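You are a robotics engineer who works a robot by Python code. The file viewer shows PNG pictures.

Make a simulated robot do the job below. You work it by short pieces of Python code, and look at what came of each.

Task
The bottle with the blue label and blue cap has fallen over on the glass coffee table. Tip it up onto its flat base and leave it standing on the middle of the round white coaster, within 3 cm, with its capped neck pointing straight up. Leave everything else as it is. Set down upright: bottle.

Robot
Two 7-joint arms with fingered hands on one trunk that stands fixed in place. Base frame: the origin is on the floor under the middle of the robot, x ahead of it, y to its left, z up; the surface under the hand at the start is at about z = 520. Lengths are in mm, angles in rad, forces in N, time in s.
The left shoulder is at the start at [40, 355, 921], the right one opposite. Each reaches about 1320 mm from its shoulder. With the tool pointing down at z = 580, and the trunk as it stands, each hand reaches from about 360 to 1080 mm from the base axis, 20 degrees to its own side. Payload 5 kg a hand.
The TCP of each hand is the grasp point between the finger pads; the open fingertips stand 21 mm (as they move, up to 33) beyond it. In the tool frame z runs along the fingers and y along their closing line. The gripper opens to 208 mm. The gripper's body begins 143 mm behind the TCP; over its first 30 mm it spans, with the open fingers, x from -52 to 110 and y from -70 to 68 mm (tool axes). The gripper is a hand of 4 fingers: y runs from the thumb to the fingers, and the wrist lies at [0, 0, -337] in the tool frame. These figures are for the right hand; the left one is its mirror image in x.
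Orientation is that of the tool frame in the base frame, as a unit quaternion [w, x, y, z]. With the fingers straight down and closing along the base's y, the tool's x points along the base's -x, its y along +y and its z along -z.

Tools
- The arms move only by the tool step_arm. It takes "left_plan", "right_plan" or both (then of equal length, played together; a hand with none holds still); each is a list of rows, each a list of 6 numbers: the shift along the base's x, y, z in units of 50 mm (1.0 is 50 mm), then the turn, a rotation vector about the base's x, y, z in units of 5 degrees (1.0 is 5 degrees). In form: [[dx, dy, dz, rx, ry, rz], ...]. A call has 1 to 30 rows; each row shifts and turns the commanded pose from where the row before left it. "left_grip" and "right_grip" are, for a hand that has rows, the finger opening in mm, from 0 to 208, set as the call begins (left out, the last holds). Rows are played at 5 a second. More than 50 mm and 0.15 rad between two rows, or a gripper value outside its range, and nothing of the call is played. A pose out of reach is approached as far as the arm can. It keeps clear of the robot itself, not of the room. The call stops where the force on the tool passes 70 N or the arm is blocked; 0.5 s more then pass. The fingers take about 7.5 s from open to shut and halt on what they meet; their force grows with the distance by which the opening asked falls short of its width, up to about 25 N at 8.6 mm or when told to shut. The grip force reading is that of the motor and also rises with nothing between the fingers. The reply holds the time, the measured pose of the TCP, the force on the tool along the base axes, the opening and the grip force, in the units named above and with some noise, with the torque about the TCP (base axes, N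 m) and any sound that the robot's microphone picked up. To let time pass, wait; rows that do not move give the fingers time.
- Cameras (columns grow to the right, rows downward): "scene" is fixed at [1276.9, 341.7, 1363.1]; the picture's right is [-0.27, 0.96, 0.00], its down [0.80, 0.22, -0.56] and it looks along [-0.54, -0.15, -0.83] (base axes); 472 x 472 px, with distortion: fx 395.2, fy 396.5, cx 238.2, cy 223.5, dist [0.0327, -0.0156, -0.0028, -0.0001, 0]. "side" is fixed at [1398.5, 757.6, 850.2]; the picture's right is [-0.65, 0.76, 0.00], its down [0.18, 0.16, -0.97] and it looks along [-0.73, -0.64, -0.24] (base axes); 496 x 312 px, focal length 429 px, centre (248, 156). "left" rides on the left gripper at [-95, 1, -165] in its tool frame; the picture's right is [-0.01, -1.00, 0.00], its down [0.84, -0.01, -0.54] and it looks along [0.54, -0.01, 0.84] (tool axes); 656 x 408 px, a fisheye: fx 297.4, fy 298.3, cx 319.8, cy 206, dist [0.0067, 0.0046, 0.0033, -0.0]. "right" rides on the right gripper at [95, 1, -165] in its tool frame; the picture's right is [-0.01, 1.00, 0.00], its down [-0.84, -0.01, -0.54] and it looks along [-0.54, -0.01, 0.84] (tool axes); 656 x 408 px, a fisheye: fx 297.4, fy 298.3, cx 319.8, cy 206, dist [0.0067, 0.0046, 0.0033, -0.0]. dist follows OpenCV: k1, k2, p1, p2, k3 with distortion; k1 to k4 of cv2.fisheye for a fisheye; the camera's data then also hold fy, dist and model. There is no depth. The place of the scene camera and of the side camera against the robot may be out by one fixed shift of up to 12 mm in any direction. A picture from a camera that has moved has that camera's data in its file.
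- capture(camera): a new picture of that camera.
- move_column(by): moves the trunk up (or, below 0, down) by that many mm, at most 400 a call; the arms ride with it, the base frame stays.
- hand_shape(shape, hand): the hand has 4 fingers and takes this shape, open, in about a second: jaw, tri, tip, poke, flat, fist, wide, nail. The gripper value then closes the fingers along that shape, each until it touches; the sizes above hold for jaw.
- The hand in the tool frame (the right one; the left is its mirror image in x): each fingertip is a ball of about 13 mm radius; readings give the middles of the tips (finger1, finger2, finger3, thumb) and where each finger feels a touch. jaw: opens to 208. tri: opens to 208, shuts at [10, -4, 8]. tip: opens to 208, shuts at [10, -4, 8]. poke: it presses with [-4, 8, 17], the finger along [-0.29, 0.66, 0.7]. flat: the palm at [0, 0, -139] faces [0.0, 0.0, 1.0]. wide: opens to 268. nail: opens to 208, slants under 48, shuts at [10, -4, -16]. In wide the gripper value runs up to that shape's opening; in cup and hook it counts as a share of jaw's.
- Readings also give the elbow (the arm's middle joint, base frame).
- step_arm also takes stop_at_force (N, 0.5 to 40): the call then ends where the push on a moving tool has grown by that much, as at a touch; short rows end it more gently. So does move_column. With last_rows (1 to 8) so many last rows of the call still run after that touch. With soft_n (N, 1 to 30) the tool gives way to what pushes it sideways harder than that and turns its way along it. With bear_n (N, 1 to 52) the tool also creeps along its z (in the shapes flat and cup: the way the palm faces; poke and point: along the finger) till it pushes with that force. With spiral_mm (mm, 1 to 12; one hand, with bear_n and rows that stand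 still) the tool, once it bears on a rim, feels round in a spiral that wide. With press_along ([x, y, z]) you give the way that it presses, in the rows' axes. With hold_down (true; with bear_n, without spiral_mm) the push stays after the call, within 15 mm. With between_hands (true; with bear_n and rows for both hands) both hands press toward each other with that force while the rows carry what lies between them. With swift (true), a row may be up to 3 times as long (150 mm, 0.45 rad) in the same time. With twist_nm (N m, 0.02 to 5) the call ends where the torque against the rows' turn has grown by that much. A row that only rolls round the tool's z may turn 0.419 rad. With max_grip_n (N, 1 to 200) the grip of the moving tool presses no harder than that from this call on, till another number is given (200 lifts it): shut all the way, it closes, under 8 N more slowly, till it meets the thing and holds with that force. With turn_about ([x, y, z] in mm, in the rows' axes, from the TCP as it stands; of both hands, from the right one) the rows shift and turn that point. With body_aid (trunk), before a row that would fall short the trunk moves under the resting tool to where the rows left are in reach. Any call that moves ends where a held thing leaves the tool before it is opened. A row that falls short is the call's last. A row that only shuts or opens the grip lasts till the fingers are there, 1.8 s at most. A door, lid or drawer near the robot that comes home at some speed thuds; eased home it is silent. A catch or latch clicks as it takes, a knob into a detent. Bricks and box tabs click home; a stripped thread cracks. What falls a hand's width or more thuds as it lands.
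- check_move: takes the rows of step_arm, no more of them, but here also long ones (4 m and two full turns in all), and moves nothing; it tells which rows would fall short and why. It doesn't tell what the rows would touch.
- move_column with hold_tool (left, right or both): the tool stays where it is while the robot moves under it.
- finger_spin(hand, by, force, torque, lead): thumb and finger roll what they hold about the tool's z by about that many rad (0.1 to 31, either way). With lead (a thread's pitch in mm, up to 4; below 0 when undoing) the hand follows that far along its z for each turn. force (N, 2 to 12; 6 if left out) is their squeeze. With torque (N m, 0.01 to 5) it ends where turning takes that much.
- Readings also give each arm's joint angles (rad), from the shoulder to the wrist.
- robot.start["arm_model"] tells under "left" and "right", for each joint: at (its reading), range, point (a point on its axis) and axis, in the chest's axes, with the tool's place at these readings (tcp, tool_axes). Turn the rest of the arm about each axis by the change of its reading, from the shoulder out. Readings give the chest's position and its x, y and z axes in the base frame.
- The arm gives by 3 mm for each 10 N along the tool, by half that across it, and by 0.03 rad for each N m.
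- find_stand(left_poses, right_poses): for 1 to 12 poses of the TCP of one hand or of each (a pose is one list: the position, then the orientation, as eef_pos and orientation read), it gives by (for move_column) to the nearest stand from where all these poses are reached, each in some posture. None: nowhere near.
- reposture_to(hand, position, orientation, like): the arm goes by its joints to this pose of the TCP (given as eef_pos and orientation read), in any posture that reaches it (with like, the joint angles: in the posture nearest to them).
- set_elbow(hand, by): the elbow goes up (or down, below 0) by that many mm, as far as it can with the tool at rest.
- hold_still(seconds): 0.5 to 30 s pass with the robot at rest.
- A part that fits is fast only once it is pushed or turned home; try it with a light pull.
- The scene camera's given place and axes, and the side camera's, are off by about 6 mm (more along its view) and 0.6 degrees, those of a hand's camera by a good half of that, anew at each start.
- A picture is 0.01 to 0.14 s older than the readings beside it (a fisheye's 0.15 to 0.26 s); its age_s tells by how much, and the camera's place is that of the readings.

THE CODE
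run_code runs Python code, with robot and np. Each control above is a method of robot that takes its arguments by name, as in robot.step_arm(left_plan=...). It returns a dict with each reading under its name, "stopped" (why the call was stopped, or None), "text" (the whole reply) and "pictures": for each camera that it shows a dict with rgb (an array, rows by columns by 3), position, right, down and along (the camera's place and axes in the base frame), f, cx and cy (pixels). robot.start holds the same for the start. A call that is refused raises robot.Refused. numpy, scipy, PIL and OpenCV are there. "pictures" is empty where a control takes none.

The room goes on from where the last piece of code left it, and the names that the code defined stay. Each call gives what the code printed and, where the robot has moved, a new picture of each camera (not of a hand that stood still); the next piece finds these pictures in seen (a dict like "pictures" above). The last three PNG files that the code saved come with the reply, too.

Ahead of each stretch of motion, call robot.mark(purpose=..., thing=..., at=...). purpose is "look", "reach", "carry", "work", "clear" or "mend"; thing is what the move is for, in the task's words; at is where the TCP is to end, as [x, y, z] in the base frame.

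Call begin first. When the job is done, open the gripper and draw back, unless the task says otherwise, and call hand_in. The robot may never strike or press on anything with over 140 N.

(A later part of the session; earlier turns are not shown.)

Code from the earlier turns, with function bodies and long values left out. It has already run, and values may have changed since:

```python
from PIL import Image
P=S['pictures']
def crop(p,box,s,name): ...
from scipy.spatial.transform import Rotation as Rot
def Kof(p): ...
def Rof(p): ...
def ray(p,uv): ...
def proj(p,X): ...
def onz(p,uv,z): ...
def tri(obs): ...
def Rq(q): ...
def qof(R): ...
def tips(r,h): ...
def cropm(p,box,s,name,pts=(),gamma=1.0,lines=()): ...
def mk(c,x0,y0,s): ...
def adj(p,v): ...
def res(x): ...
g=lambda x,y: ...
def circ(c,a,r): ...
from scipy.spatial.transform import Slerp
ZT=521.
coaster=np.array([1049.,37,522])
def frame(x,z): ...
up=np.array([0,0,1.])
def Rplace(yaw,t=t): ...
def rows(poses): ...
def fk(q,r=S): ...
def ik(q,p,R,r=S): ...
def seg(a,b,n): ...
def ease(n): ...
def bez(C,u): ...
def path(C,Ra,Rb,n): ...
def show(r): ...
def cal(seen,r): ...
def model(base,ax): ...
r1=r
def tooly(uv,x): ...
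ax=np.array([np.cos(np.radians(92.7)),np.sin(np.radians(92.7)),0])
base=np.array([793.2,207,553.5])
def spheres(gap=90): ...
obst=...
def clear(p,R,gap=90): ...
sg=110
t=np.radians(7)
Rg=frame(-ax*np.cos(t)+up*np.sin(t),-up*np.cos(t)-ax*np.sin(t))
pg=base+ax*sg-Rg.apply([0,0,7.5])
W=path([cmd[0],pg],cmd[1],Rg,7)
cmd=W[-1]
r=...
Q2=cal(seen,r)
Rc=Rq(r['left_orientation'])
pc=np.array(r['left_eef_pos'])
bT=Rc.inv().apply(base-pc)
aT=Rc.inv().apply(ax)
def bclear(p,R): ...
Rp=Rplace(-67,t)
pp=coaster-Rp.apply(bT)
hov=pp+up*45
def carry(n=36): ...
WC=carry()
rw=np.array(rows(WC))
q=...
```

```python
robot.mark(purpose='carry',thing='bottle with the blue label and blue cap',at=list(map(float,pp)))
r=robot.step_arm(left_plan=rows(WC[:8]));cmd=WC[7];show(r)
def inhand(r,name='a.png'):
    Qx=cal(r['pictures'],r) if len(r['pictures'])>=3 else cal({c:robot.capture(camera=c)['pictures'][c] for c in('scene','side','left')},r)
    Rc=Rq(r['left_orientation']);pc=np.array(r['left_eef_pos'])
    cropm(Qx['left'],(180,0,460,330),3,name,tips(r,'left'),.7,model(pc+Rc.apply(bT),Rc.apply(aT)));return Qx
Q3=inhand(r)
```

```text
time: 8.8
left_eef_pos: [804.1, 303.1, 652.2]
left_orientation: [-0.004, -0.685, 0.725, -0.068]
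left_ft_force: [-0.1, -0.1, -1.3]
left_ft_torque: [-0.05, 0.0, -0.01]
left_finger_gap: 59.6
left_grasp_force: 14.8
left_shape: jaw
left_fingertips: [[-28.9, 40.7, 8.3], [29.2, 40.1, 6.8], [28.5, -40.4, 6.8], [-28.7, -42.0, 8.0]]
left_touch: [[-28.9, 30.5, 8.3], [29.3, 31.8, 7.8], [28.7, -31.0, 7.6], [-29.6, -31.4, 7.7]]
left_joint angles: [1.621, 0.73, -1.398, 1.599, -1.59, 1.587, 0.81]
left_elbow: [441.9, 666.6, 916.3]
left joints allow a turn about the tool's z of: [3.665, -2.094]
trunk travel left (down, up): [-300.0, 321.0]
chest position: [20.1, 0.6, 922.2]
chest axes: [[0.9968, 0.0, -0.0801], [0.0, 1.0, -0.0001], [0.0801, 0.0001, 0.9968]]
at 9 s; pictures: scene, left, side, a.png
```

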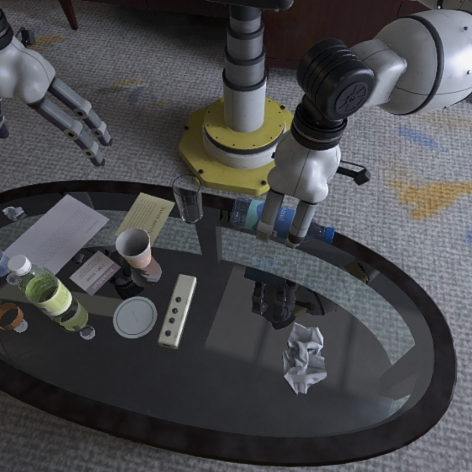

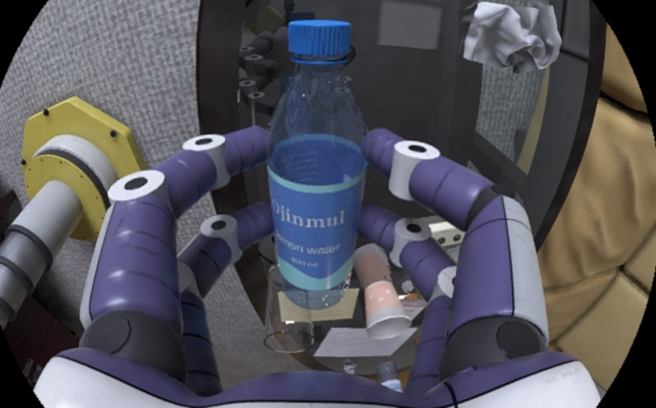

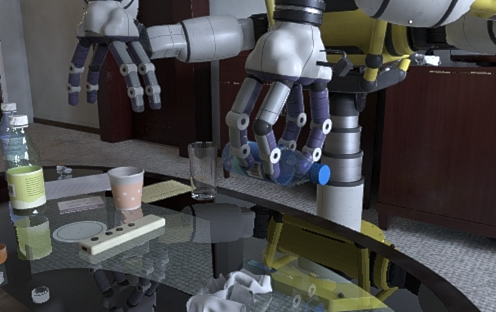

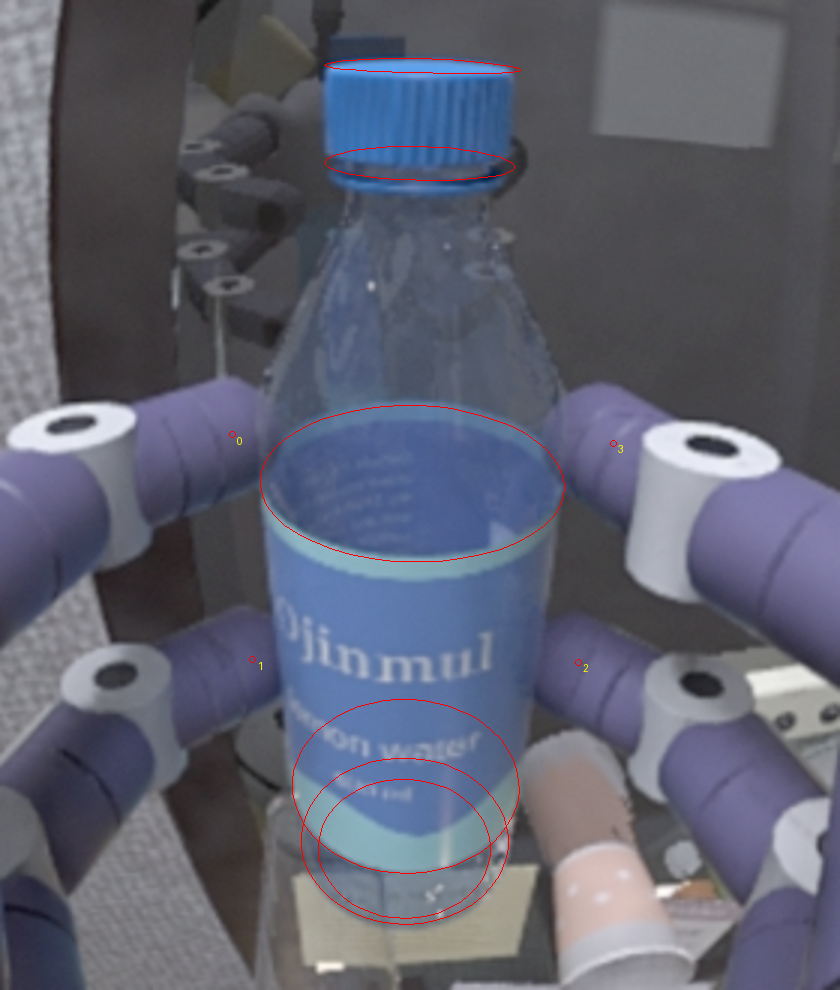

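```python
c=robot.check_move(left_plan=rows(WC[7:]+[(pp,Rp)]))['text'];print(c)
if c.startswith('every row'):
    r=robot.step_arm(left_plan=rows(WC[7:]));cmd=WC[-1];show(r);print(hov,np.array(qof(Rp)))
    Q4=inhand(r);Rc=Rq(r['left_orientation']);pc=np.array(r['left_eef_pos']);M=model(pc+Rc.apply(bT),Rc.apply(aT))+[circ(coaster,up,48)]
    print(pc+Rc.apply(bT),Rc.apply(aT)*100)
    cropm(Q4['side'],(0,60,260,280),4.5,'b.png',tips(r,'left'),.7,M)
    cropm(Q4['scene'],(0,200,220,380),5,'c.png',tips(r,'left'),.7,M)
```

```text
every row is in reach
left fingertips at the last pose, as now bent (base frame): [[1088.0, 48.0, 660.0], [1084.0, 56.0, 603.0], [1009.0, 24.0, 603.0], [1012.0, 17.0, 660.0]]
time: 14.9
left_eef_pos: [1046.2, 43.1, 677.9]
left_orientation: [0.551, 0.414, 0.626, -0.364]
left_ft_force: [0.2, 0.1, -1.6]
left_ft_torque: [-0.1, -0.04, 0.01]
left_finger_gap: 59.4
left_grasp_force: 14.8
left_shape: jaw
left_fingertips: [[-28.9, 40.7, 8.3], [29.2, 40.1, 6.8], [28.5, -40.4, 6.8], [-28.7, -42.0, 8.0]]
left_touch: [[-29.6, 30.6, 8.3], [29.7, 30.8, 7.7], [28.8, -31.0, 6.9], [-29.7, -31.3, 8.0]]
left_joint angles: [1.721, 0.374, -2.257, 0.991, -2.3, -0.752, -0.607]
left_elbow: [525.8, 513.6, 930.1]
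left joints allow a turn about the tool's z of: [2.618, -3.665]
trunk travel left (down, up): [-300.0, 321.0]
chest position: [20.1, 0.5, 921.8]
chest axes: [[0.9968, 0.0, -0.0804], [0.0, 1.0, 0.0], [0.0804, 0.0, 0.9968]]
[1044.4    43.05  677.73] [ 0.55  0.41  0.62 -0.37]
[1050.62   37.63  567.13] [ -0.19  -0.4  100.  ]
at 15 s; pictures: scene, left, side, a.png, b.png, c.png
```

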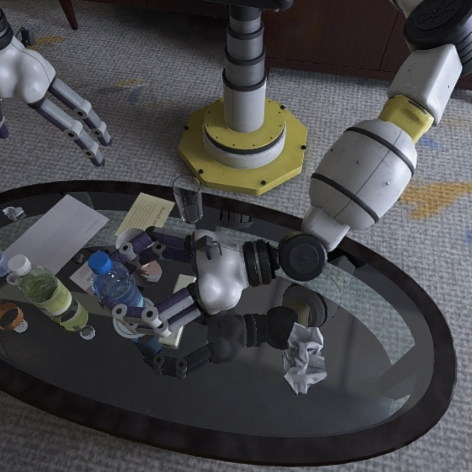

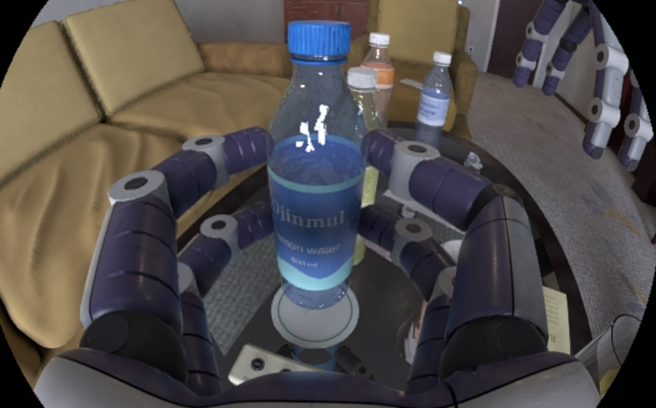

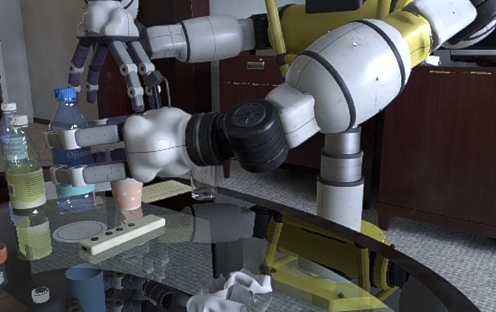

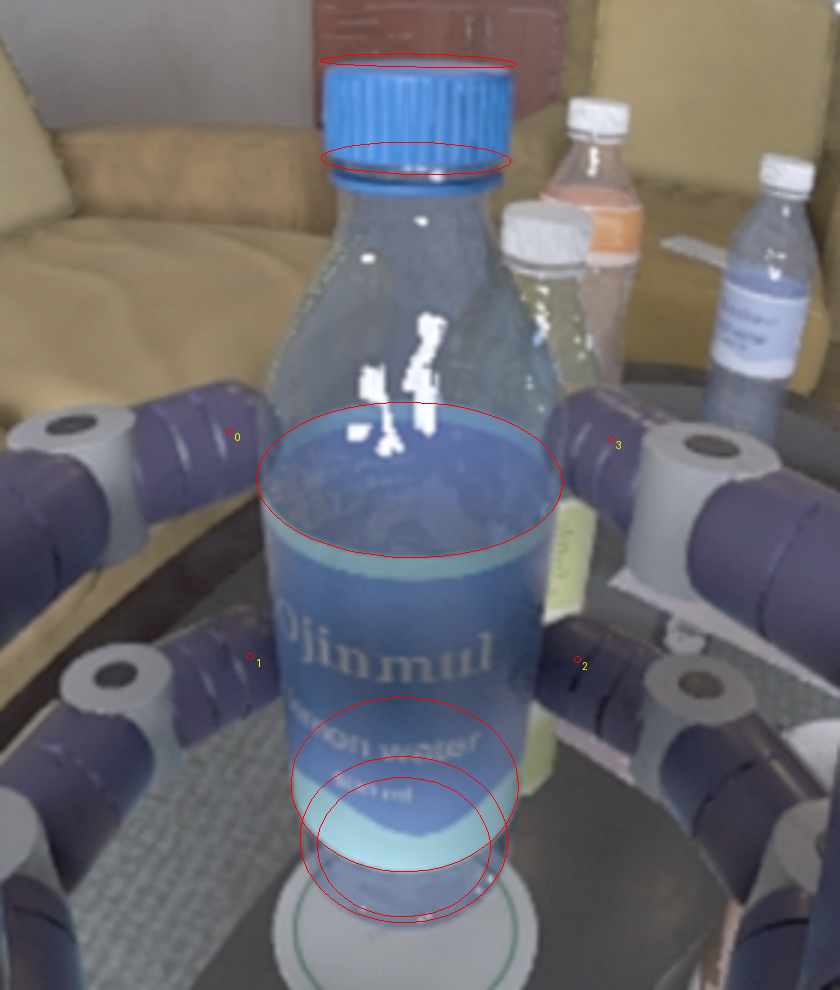

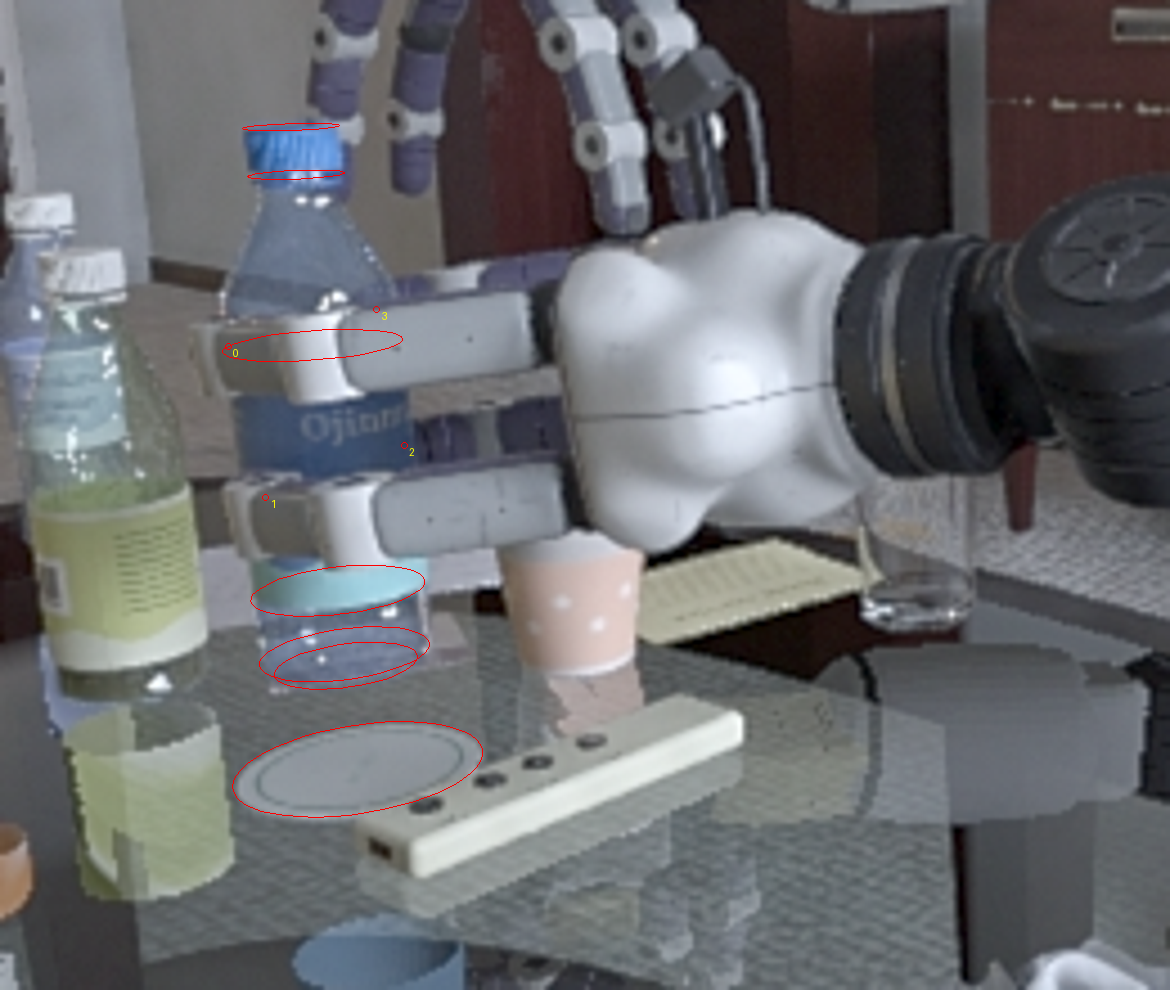

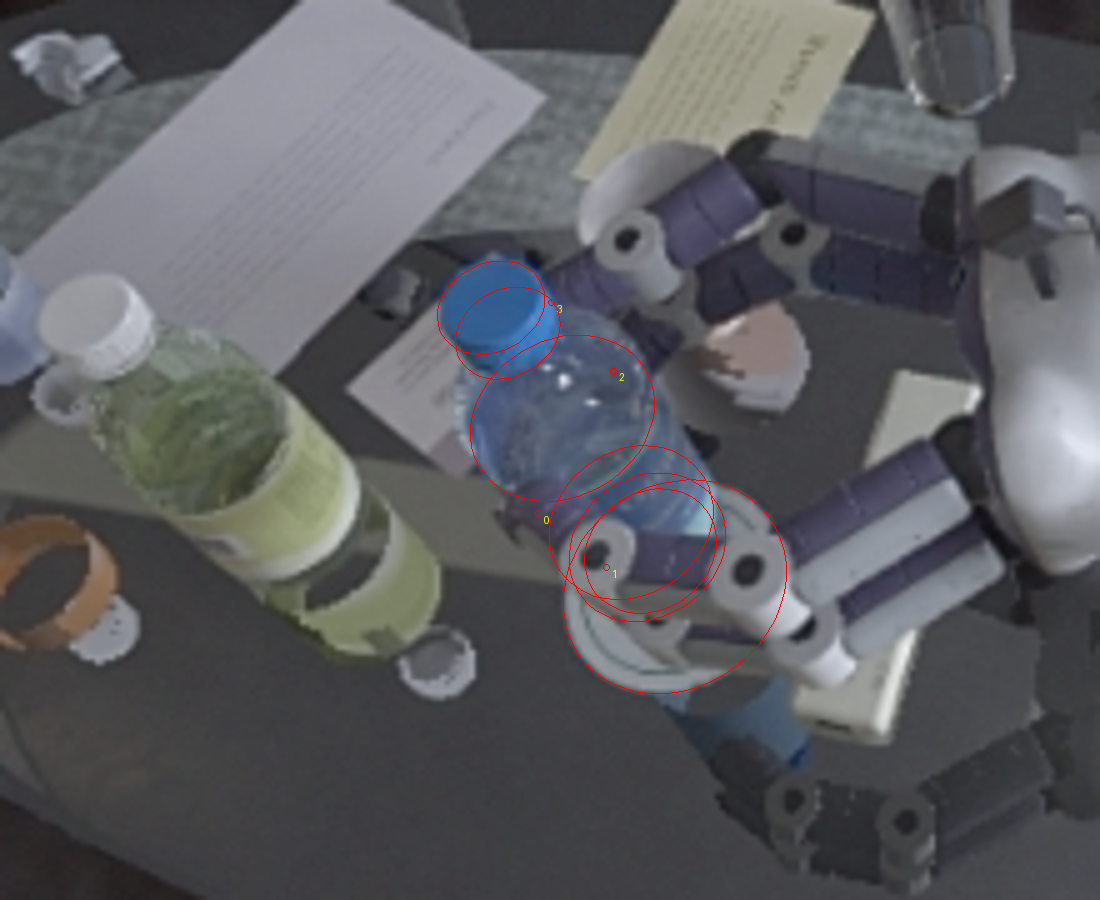

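```python
dz=[5]*7+[3,2]+[1.5]*8
r=robot.step_arm(left_plan=[[0,0,-d/50,0,0,0] for d in dz],stop_at_force=2.5);show(r)
Q5=inhand(r);Rc=Rq(r['left_orientation']);pc=np.array(r['left_eef_pos']);M=model(pc+Rc.apply(bT),Rc.apply(aT))+[circ(coaster,up,48)]
print(pc+Rc.apply(bT),Rc.apply(aT)*100)
cropm(Q5['side'],(0,80,200,280),5,'b.png',(),.7)
```

```text
time: 18.6
left_eef_pos: [1045.6, 43.7, 632.1]
left_orientation: [0.552, 0.413, 0.626, -0.364]
left_ft_force: [-0.3, 0.0, 0.8]
left_ft_torque: [-0.03, -0.02, -0.04]
left_finger_gap: 59.4
left_grasp_force: 15.0
left_shape: jaw
left_fingertips: [[-28.9, 40.7, 8.3], [29.2, 40.1, 6.8], [28.5, -40.4, 6.8], [-29.6, -41.3, 7.7]]
left_touch: [[-28.9, 30.8, 8.3], [29.3, 31.3, 7.1], [29.9, -30.6, 6.7], [-30.0, -30.7, 7.4]]
left_joint angles: [1.651, 0.354, -2.244, 0.937, -2.3, -0.773, -0.639]
left_elbow: [527.6, 505.3, 898.4]
left joints allow a turn about the tool's z of: [2.618, -3.665]
trunk travel left (down, up): [-299.0, 322.0]
chest position: [20.0, 0.5, 921.9]
chest axes: [[0.9968, 0.0, -0.0803], [0.0, 1.0, 0.0], [0.0803, 0.0, 0.9968]]
stopped in row 16 (left hand): the force on the tool changed by as much as was asked; the commanded pose now lies on the row's line, as far along as the tool got
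[1050.09   38.02  521.35] [ -0.24  -0.2  100.  ]
at 19 s; pictures: scene, left, side, a.png, b.png
```

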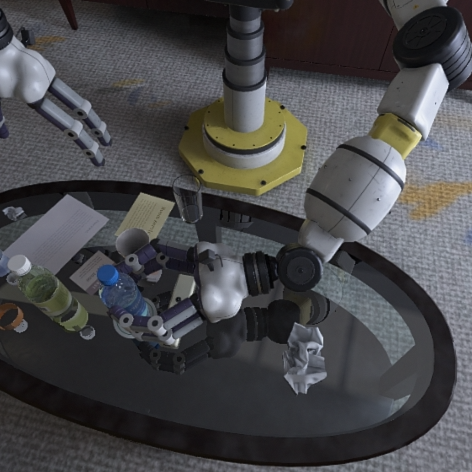

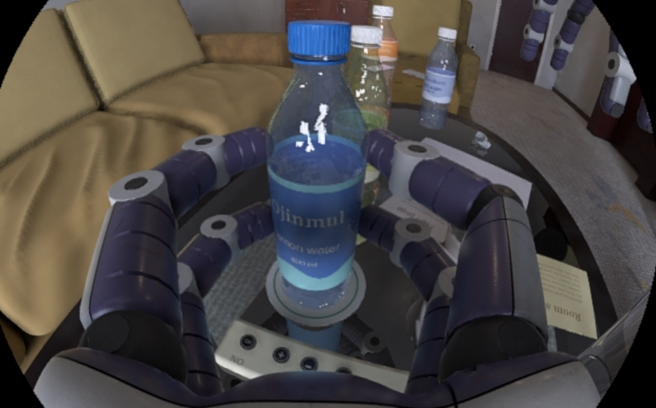

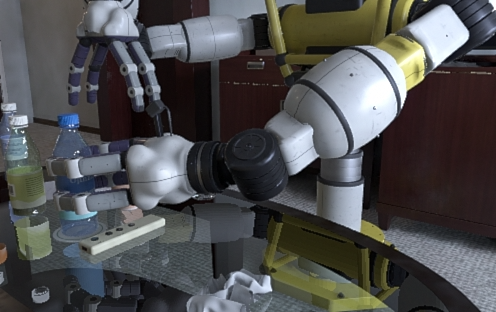

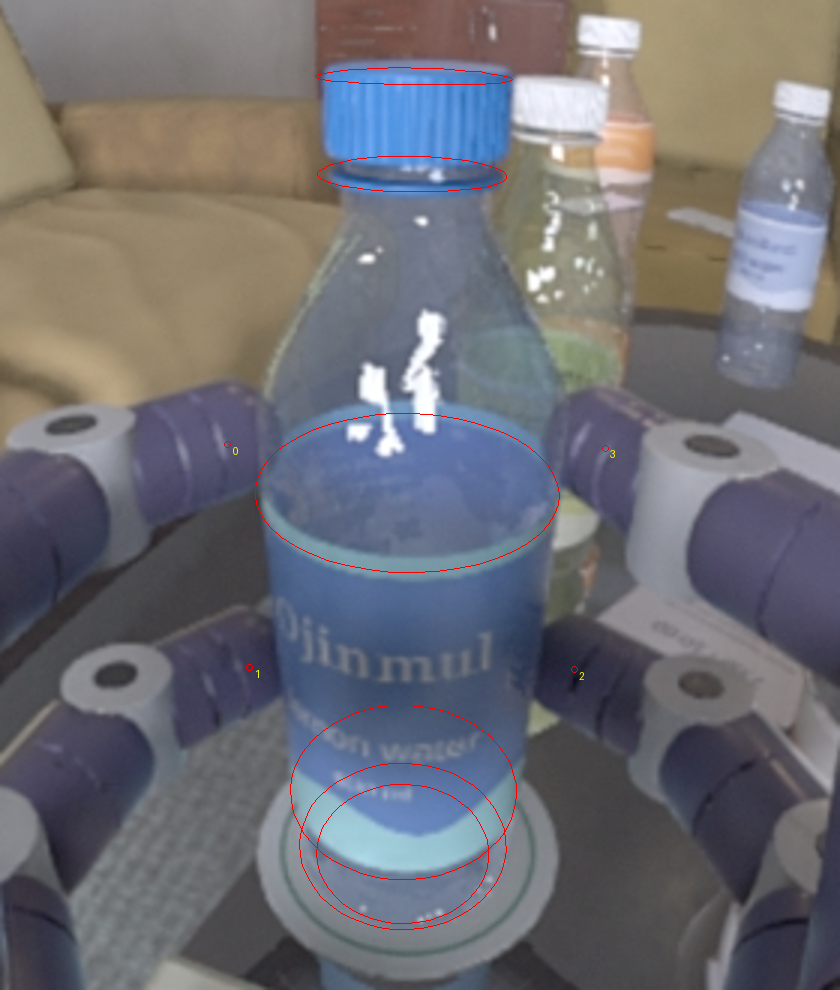

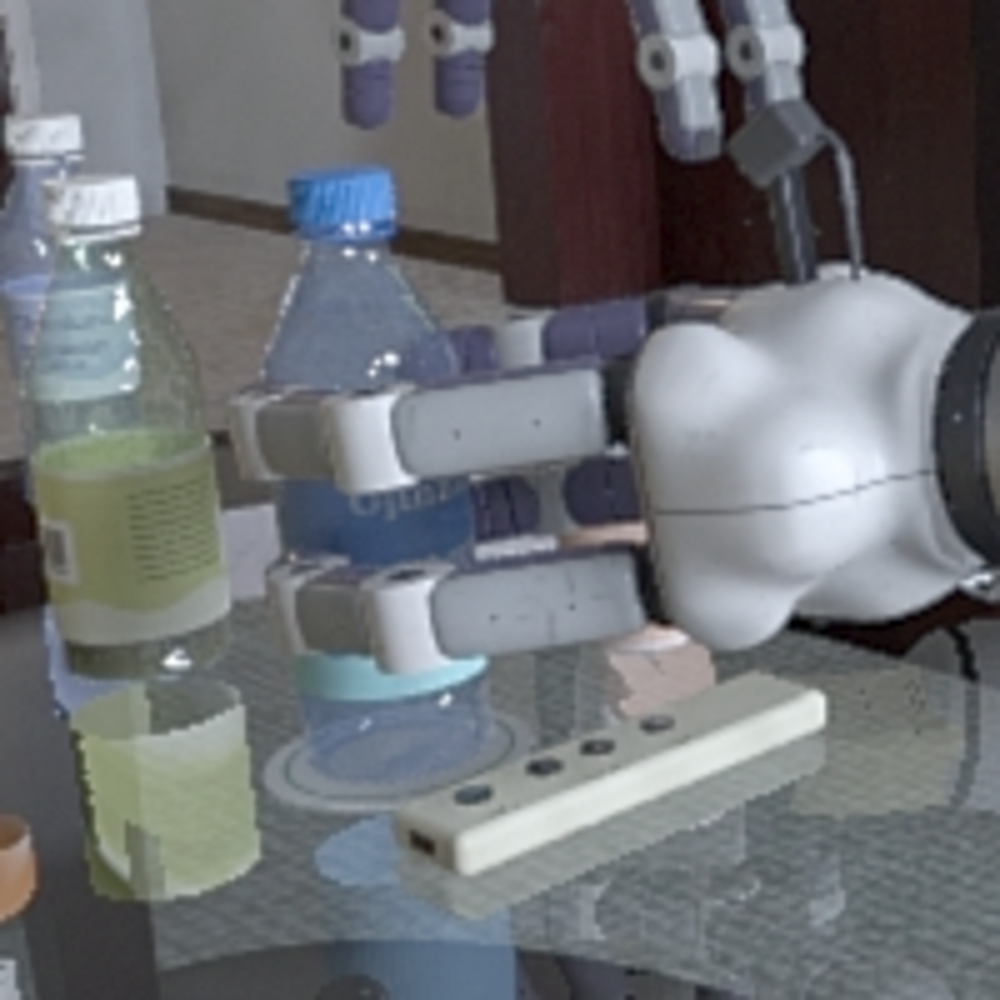

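```python
bk=-Rp.apply([0,0,1]);end=pc+bk*170+up*70
W=path([pc,pc+bk*100+up*15,end],Rp,Rp,12)
print([min(clear(p,R,90).values()) for p,R in W]);c=robot.check_move(left_plan=rows(W))['text'];print(c)
robot.mark(purpose='clear',thing='bottle with the blue label and blue cap',at=list(map(float,end)))
r=robot.step_arm(left_plan=[[0]*6],left_grip=90);show(r)
if r['left_finger_gap']>85 and not r.get('left_touch') and c.startswith('every'):
    r=robot.step_arm(left_plan=rows(W));show(r)
```

```text
[11, 12, 18, 28, 40, 54, 72, 86, 94, 102, 109, 114, 116]
every row is in reach
left fingertips at the last pose, as now bent (base frame): [[1022.0, 204.0, 750.0], [1018.0, 211.0, 693.0], [943.0, 179.0, 693.0], [946.0, 172.0, 751.0]]
time: 19.9
left_eef_pos: [1045.6, 43.7, 631.9]
left_orientation: [0.551, 0.415, 0.626, -0.364]
left_ft_force: [0.2, 0.5, 0.0]
left_mean force: [-0.32, 0.26, 0.24]
left_ft_torque: [0.0, -0.01, 0.01]
left_finger_gap: 89.9
left_grasp_force: 0.0
left_shape: jaw
left_fingertips: [[-29.4, 57.5, 8.5], [29.1, 58.7, 9.6], [28.4, -57.9, 8.7], [-30.1, -58.8, 9.6]]
left_joint angles: [1.653, 0.354, -2.246, 0.937, -2.302, -0.773, -0.639]
left_elbow: [527.6, 505.3, 898.4]
left joints allow a turn about the tool's z of: [2.618, -3.665]
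trunk travel left (down, up): [-299.0, 322.0]
chest position: [20.0, 0.5, 921.9]
chest axes: [[0.9968, 0.0, -0.0803], [0.0, 1.0, 0.0], [0.0803, 0.0, 0.9968]]
time: 22.6
left_eef_pos: [980.6, 198.0, 721.7]
left_orientation: [0.551, 0.414, 0.626, -0.365]
left_ft_force: [-0.7, 0.7, 0.4]
left_ft_torque: [0.05, 0.01, -0.02]
left_finger_gap: 89.6
left_grasp_force: 0.1
left_shape: jaw
left_fingertips: [[-29.4, 57.5, 8.5], [29.1, 58.7, 9.6], [28.4, -57.9, 8.7], [-30.1, -58.8, 9.6]]
left_joint angles: [1.864, 0.66, -2.321, 1.253, -2.393, -0.801, -0.602]
left_elbow: [453.5, 645.2, 983.4]
left joints allow a turn about the tool's z of: [2.618, -3.665]
trunk travel left (down, up): [-299.0, 322.0]
chest position: [20.1, 0.5, 921.8]
chest axes: [[0.9968, 0.0, -0.0804], [0.0, 1.0, 0.0], [0.0804, 0.0, 0.9968]]
at 23 s; pictures: scene, left, side
```

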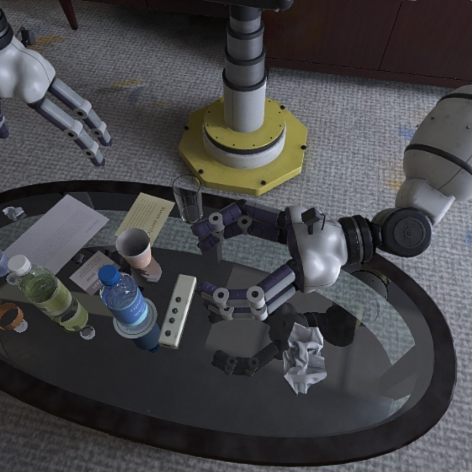

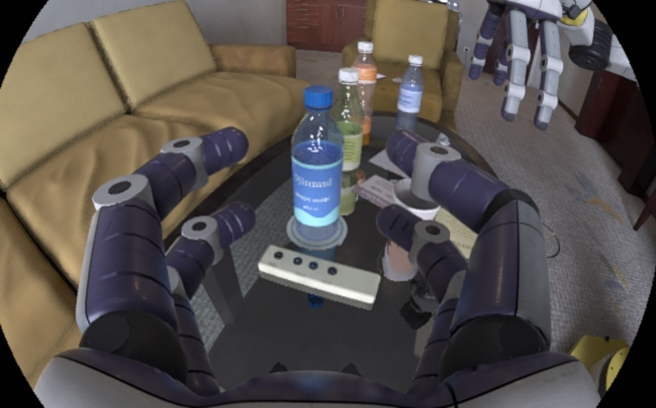

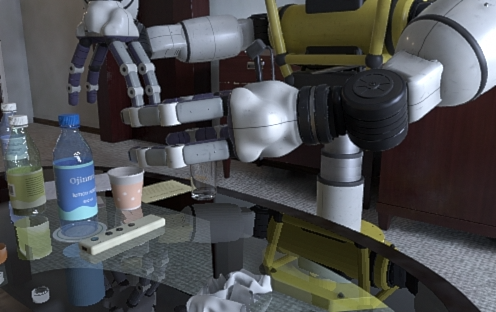

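```python
Q6=cal(seen,r);M=model(coaster,up)+[circ(coaster,up,48)]
print(tri([(Q6['scene'],(107,271.5)),(Q6['side'],(68.5,114.5))]),coaster)
cropm(Q6['side'],(0,80,240,280),4,'a.png',(),.7,M)
cropm(Q6['scene'],(60,210,210,360),6,'b.png',(),.7,M)
d=np.abs(seen['scene']['rgb'].astype(int)-P['scene']['rgb']).clip(0,85)*3
Image.fromarray(d.astype(np.uint8)).resize((944,944)).save('c.png')
```

```text
(array([1046.93,   36.68,  736.89]), array([0.54, 0.54])) [1049.   37.  522.]
at 23 s; pictures: a.png, b.png, c.png
```

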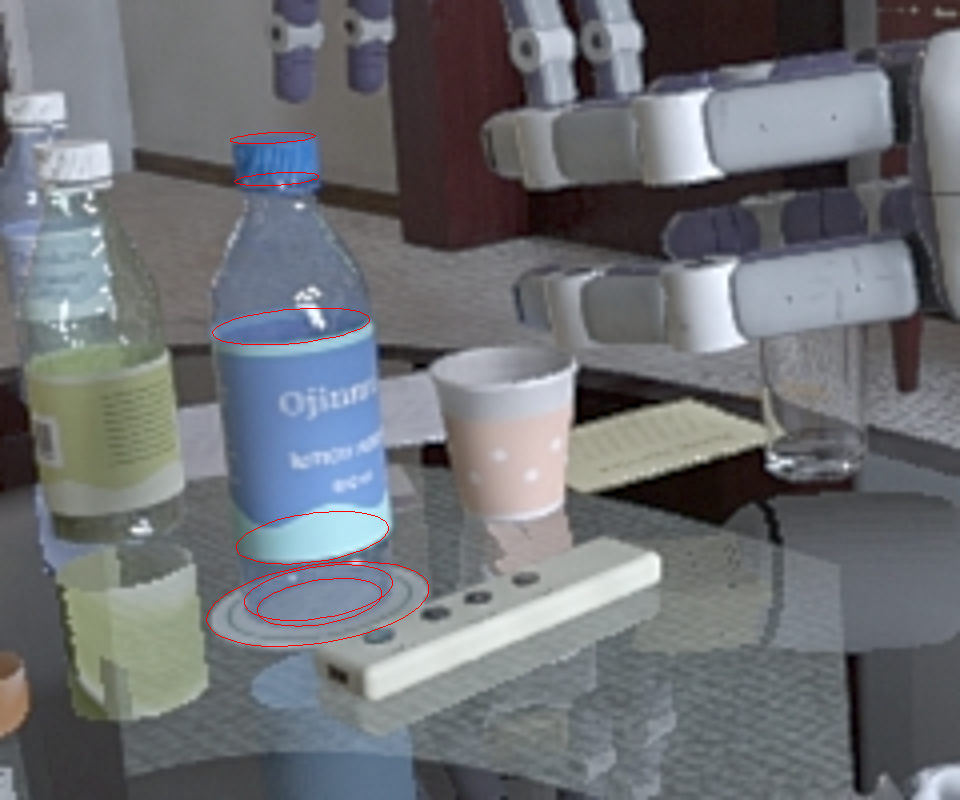

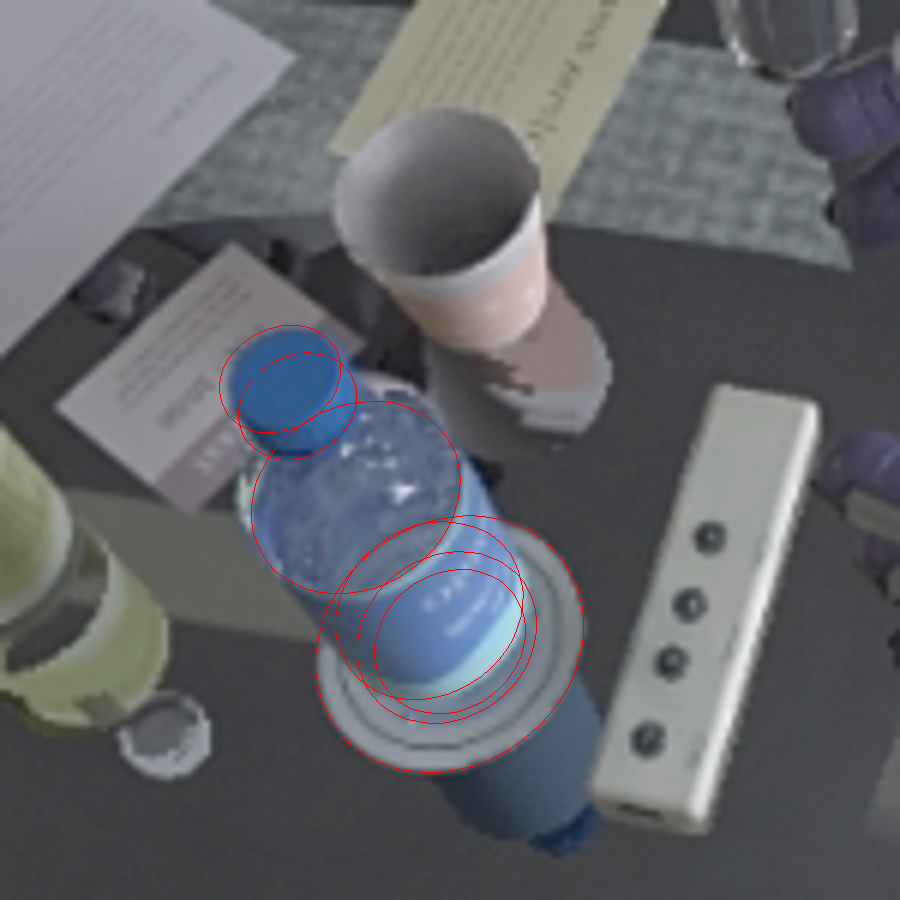

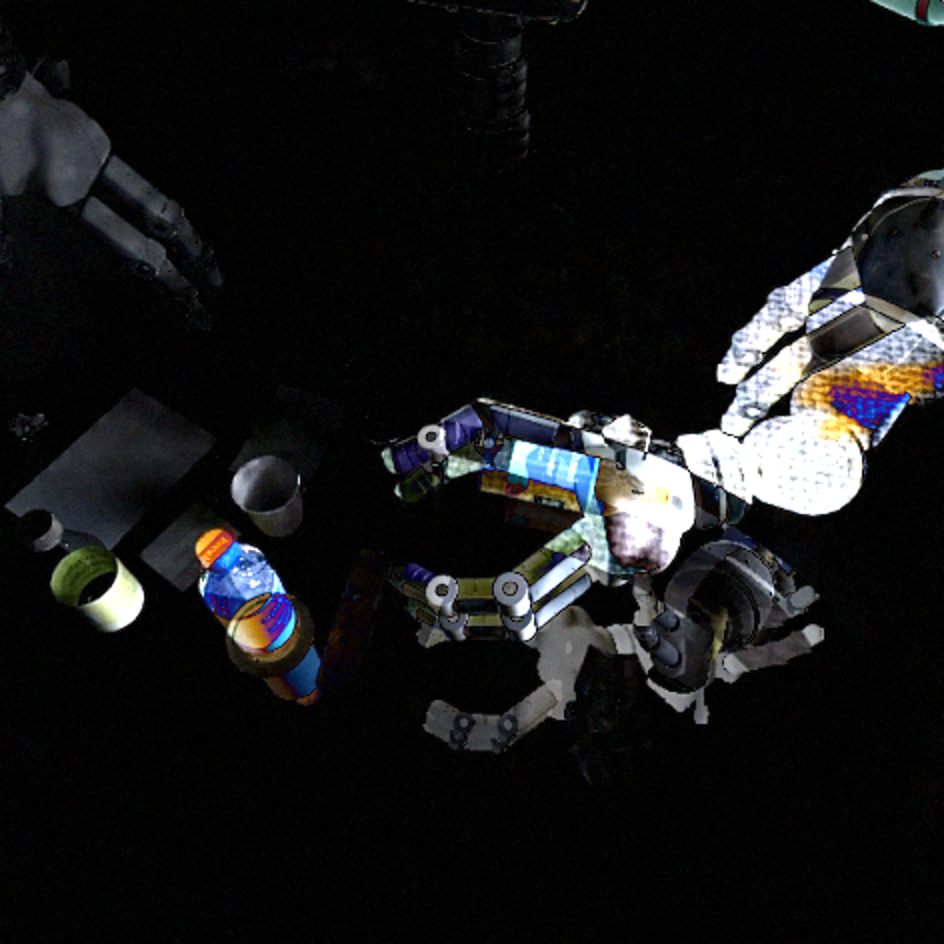

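Request:
hand_in()

```text
Handed in.
```

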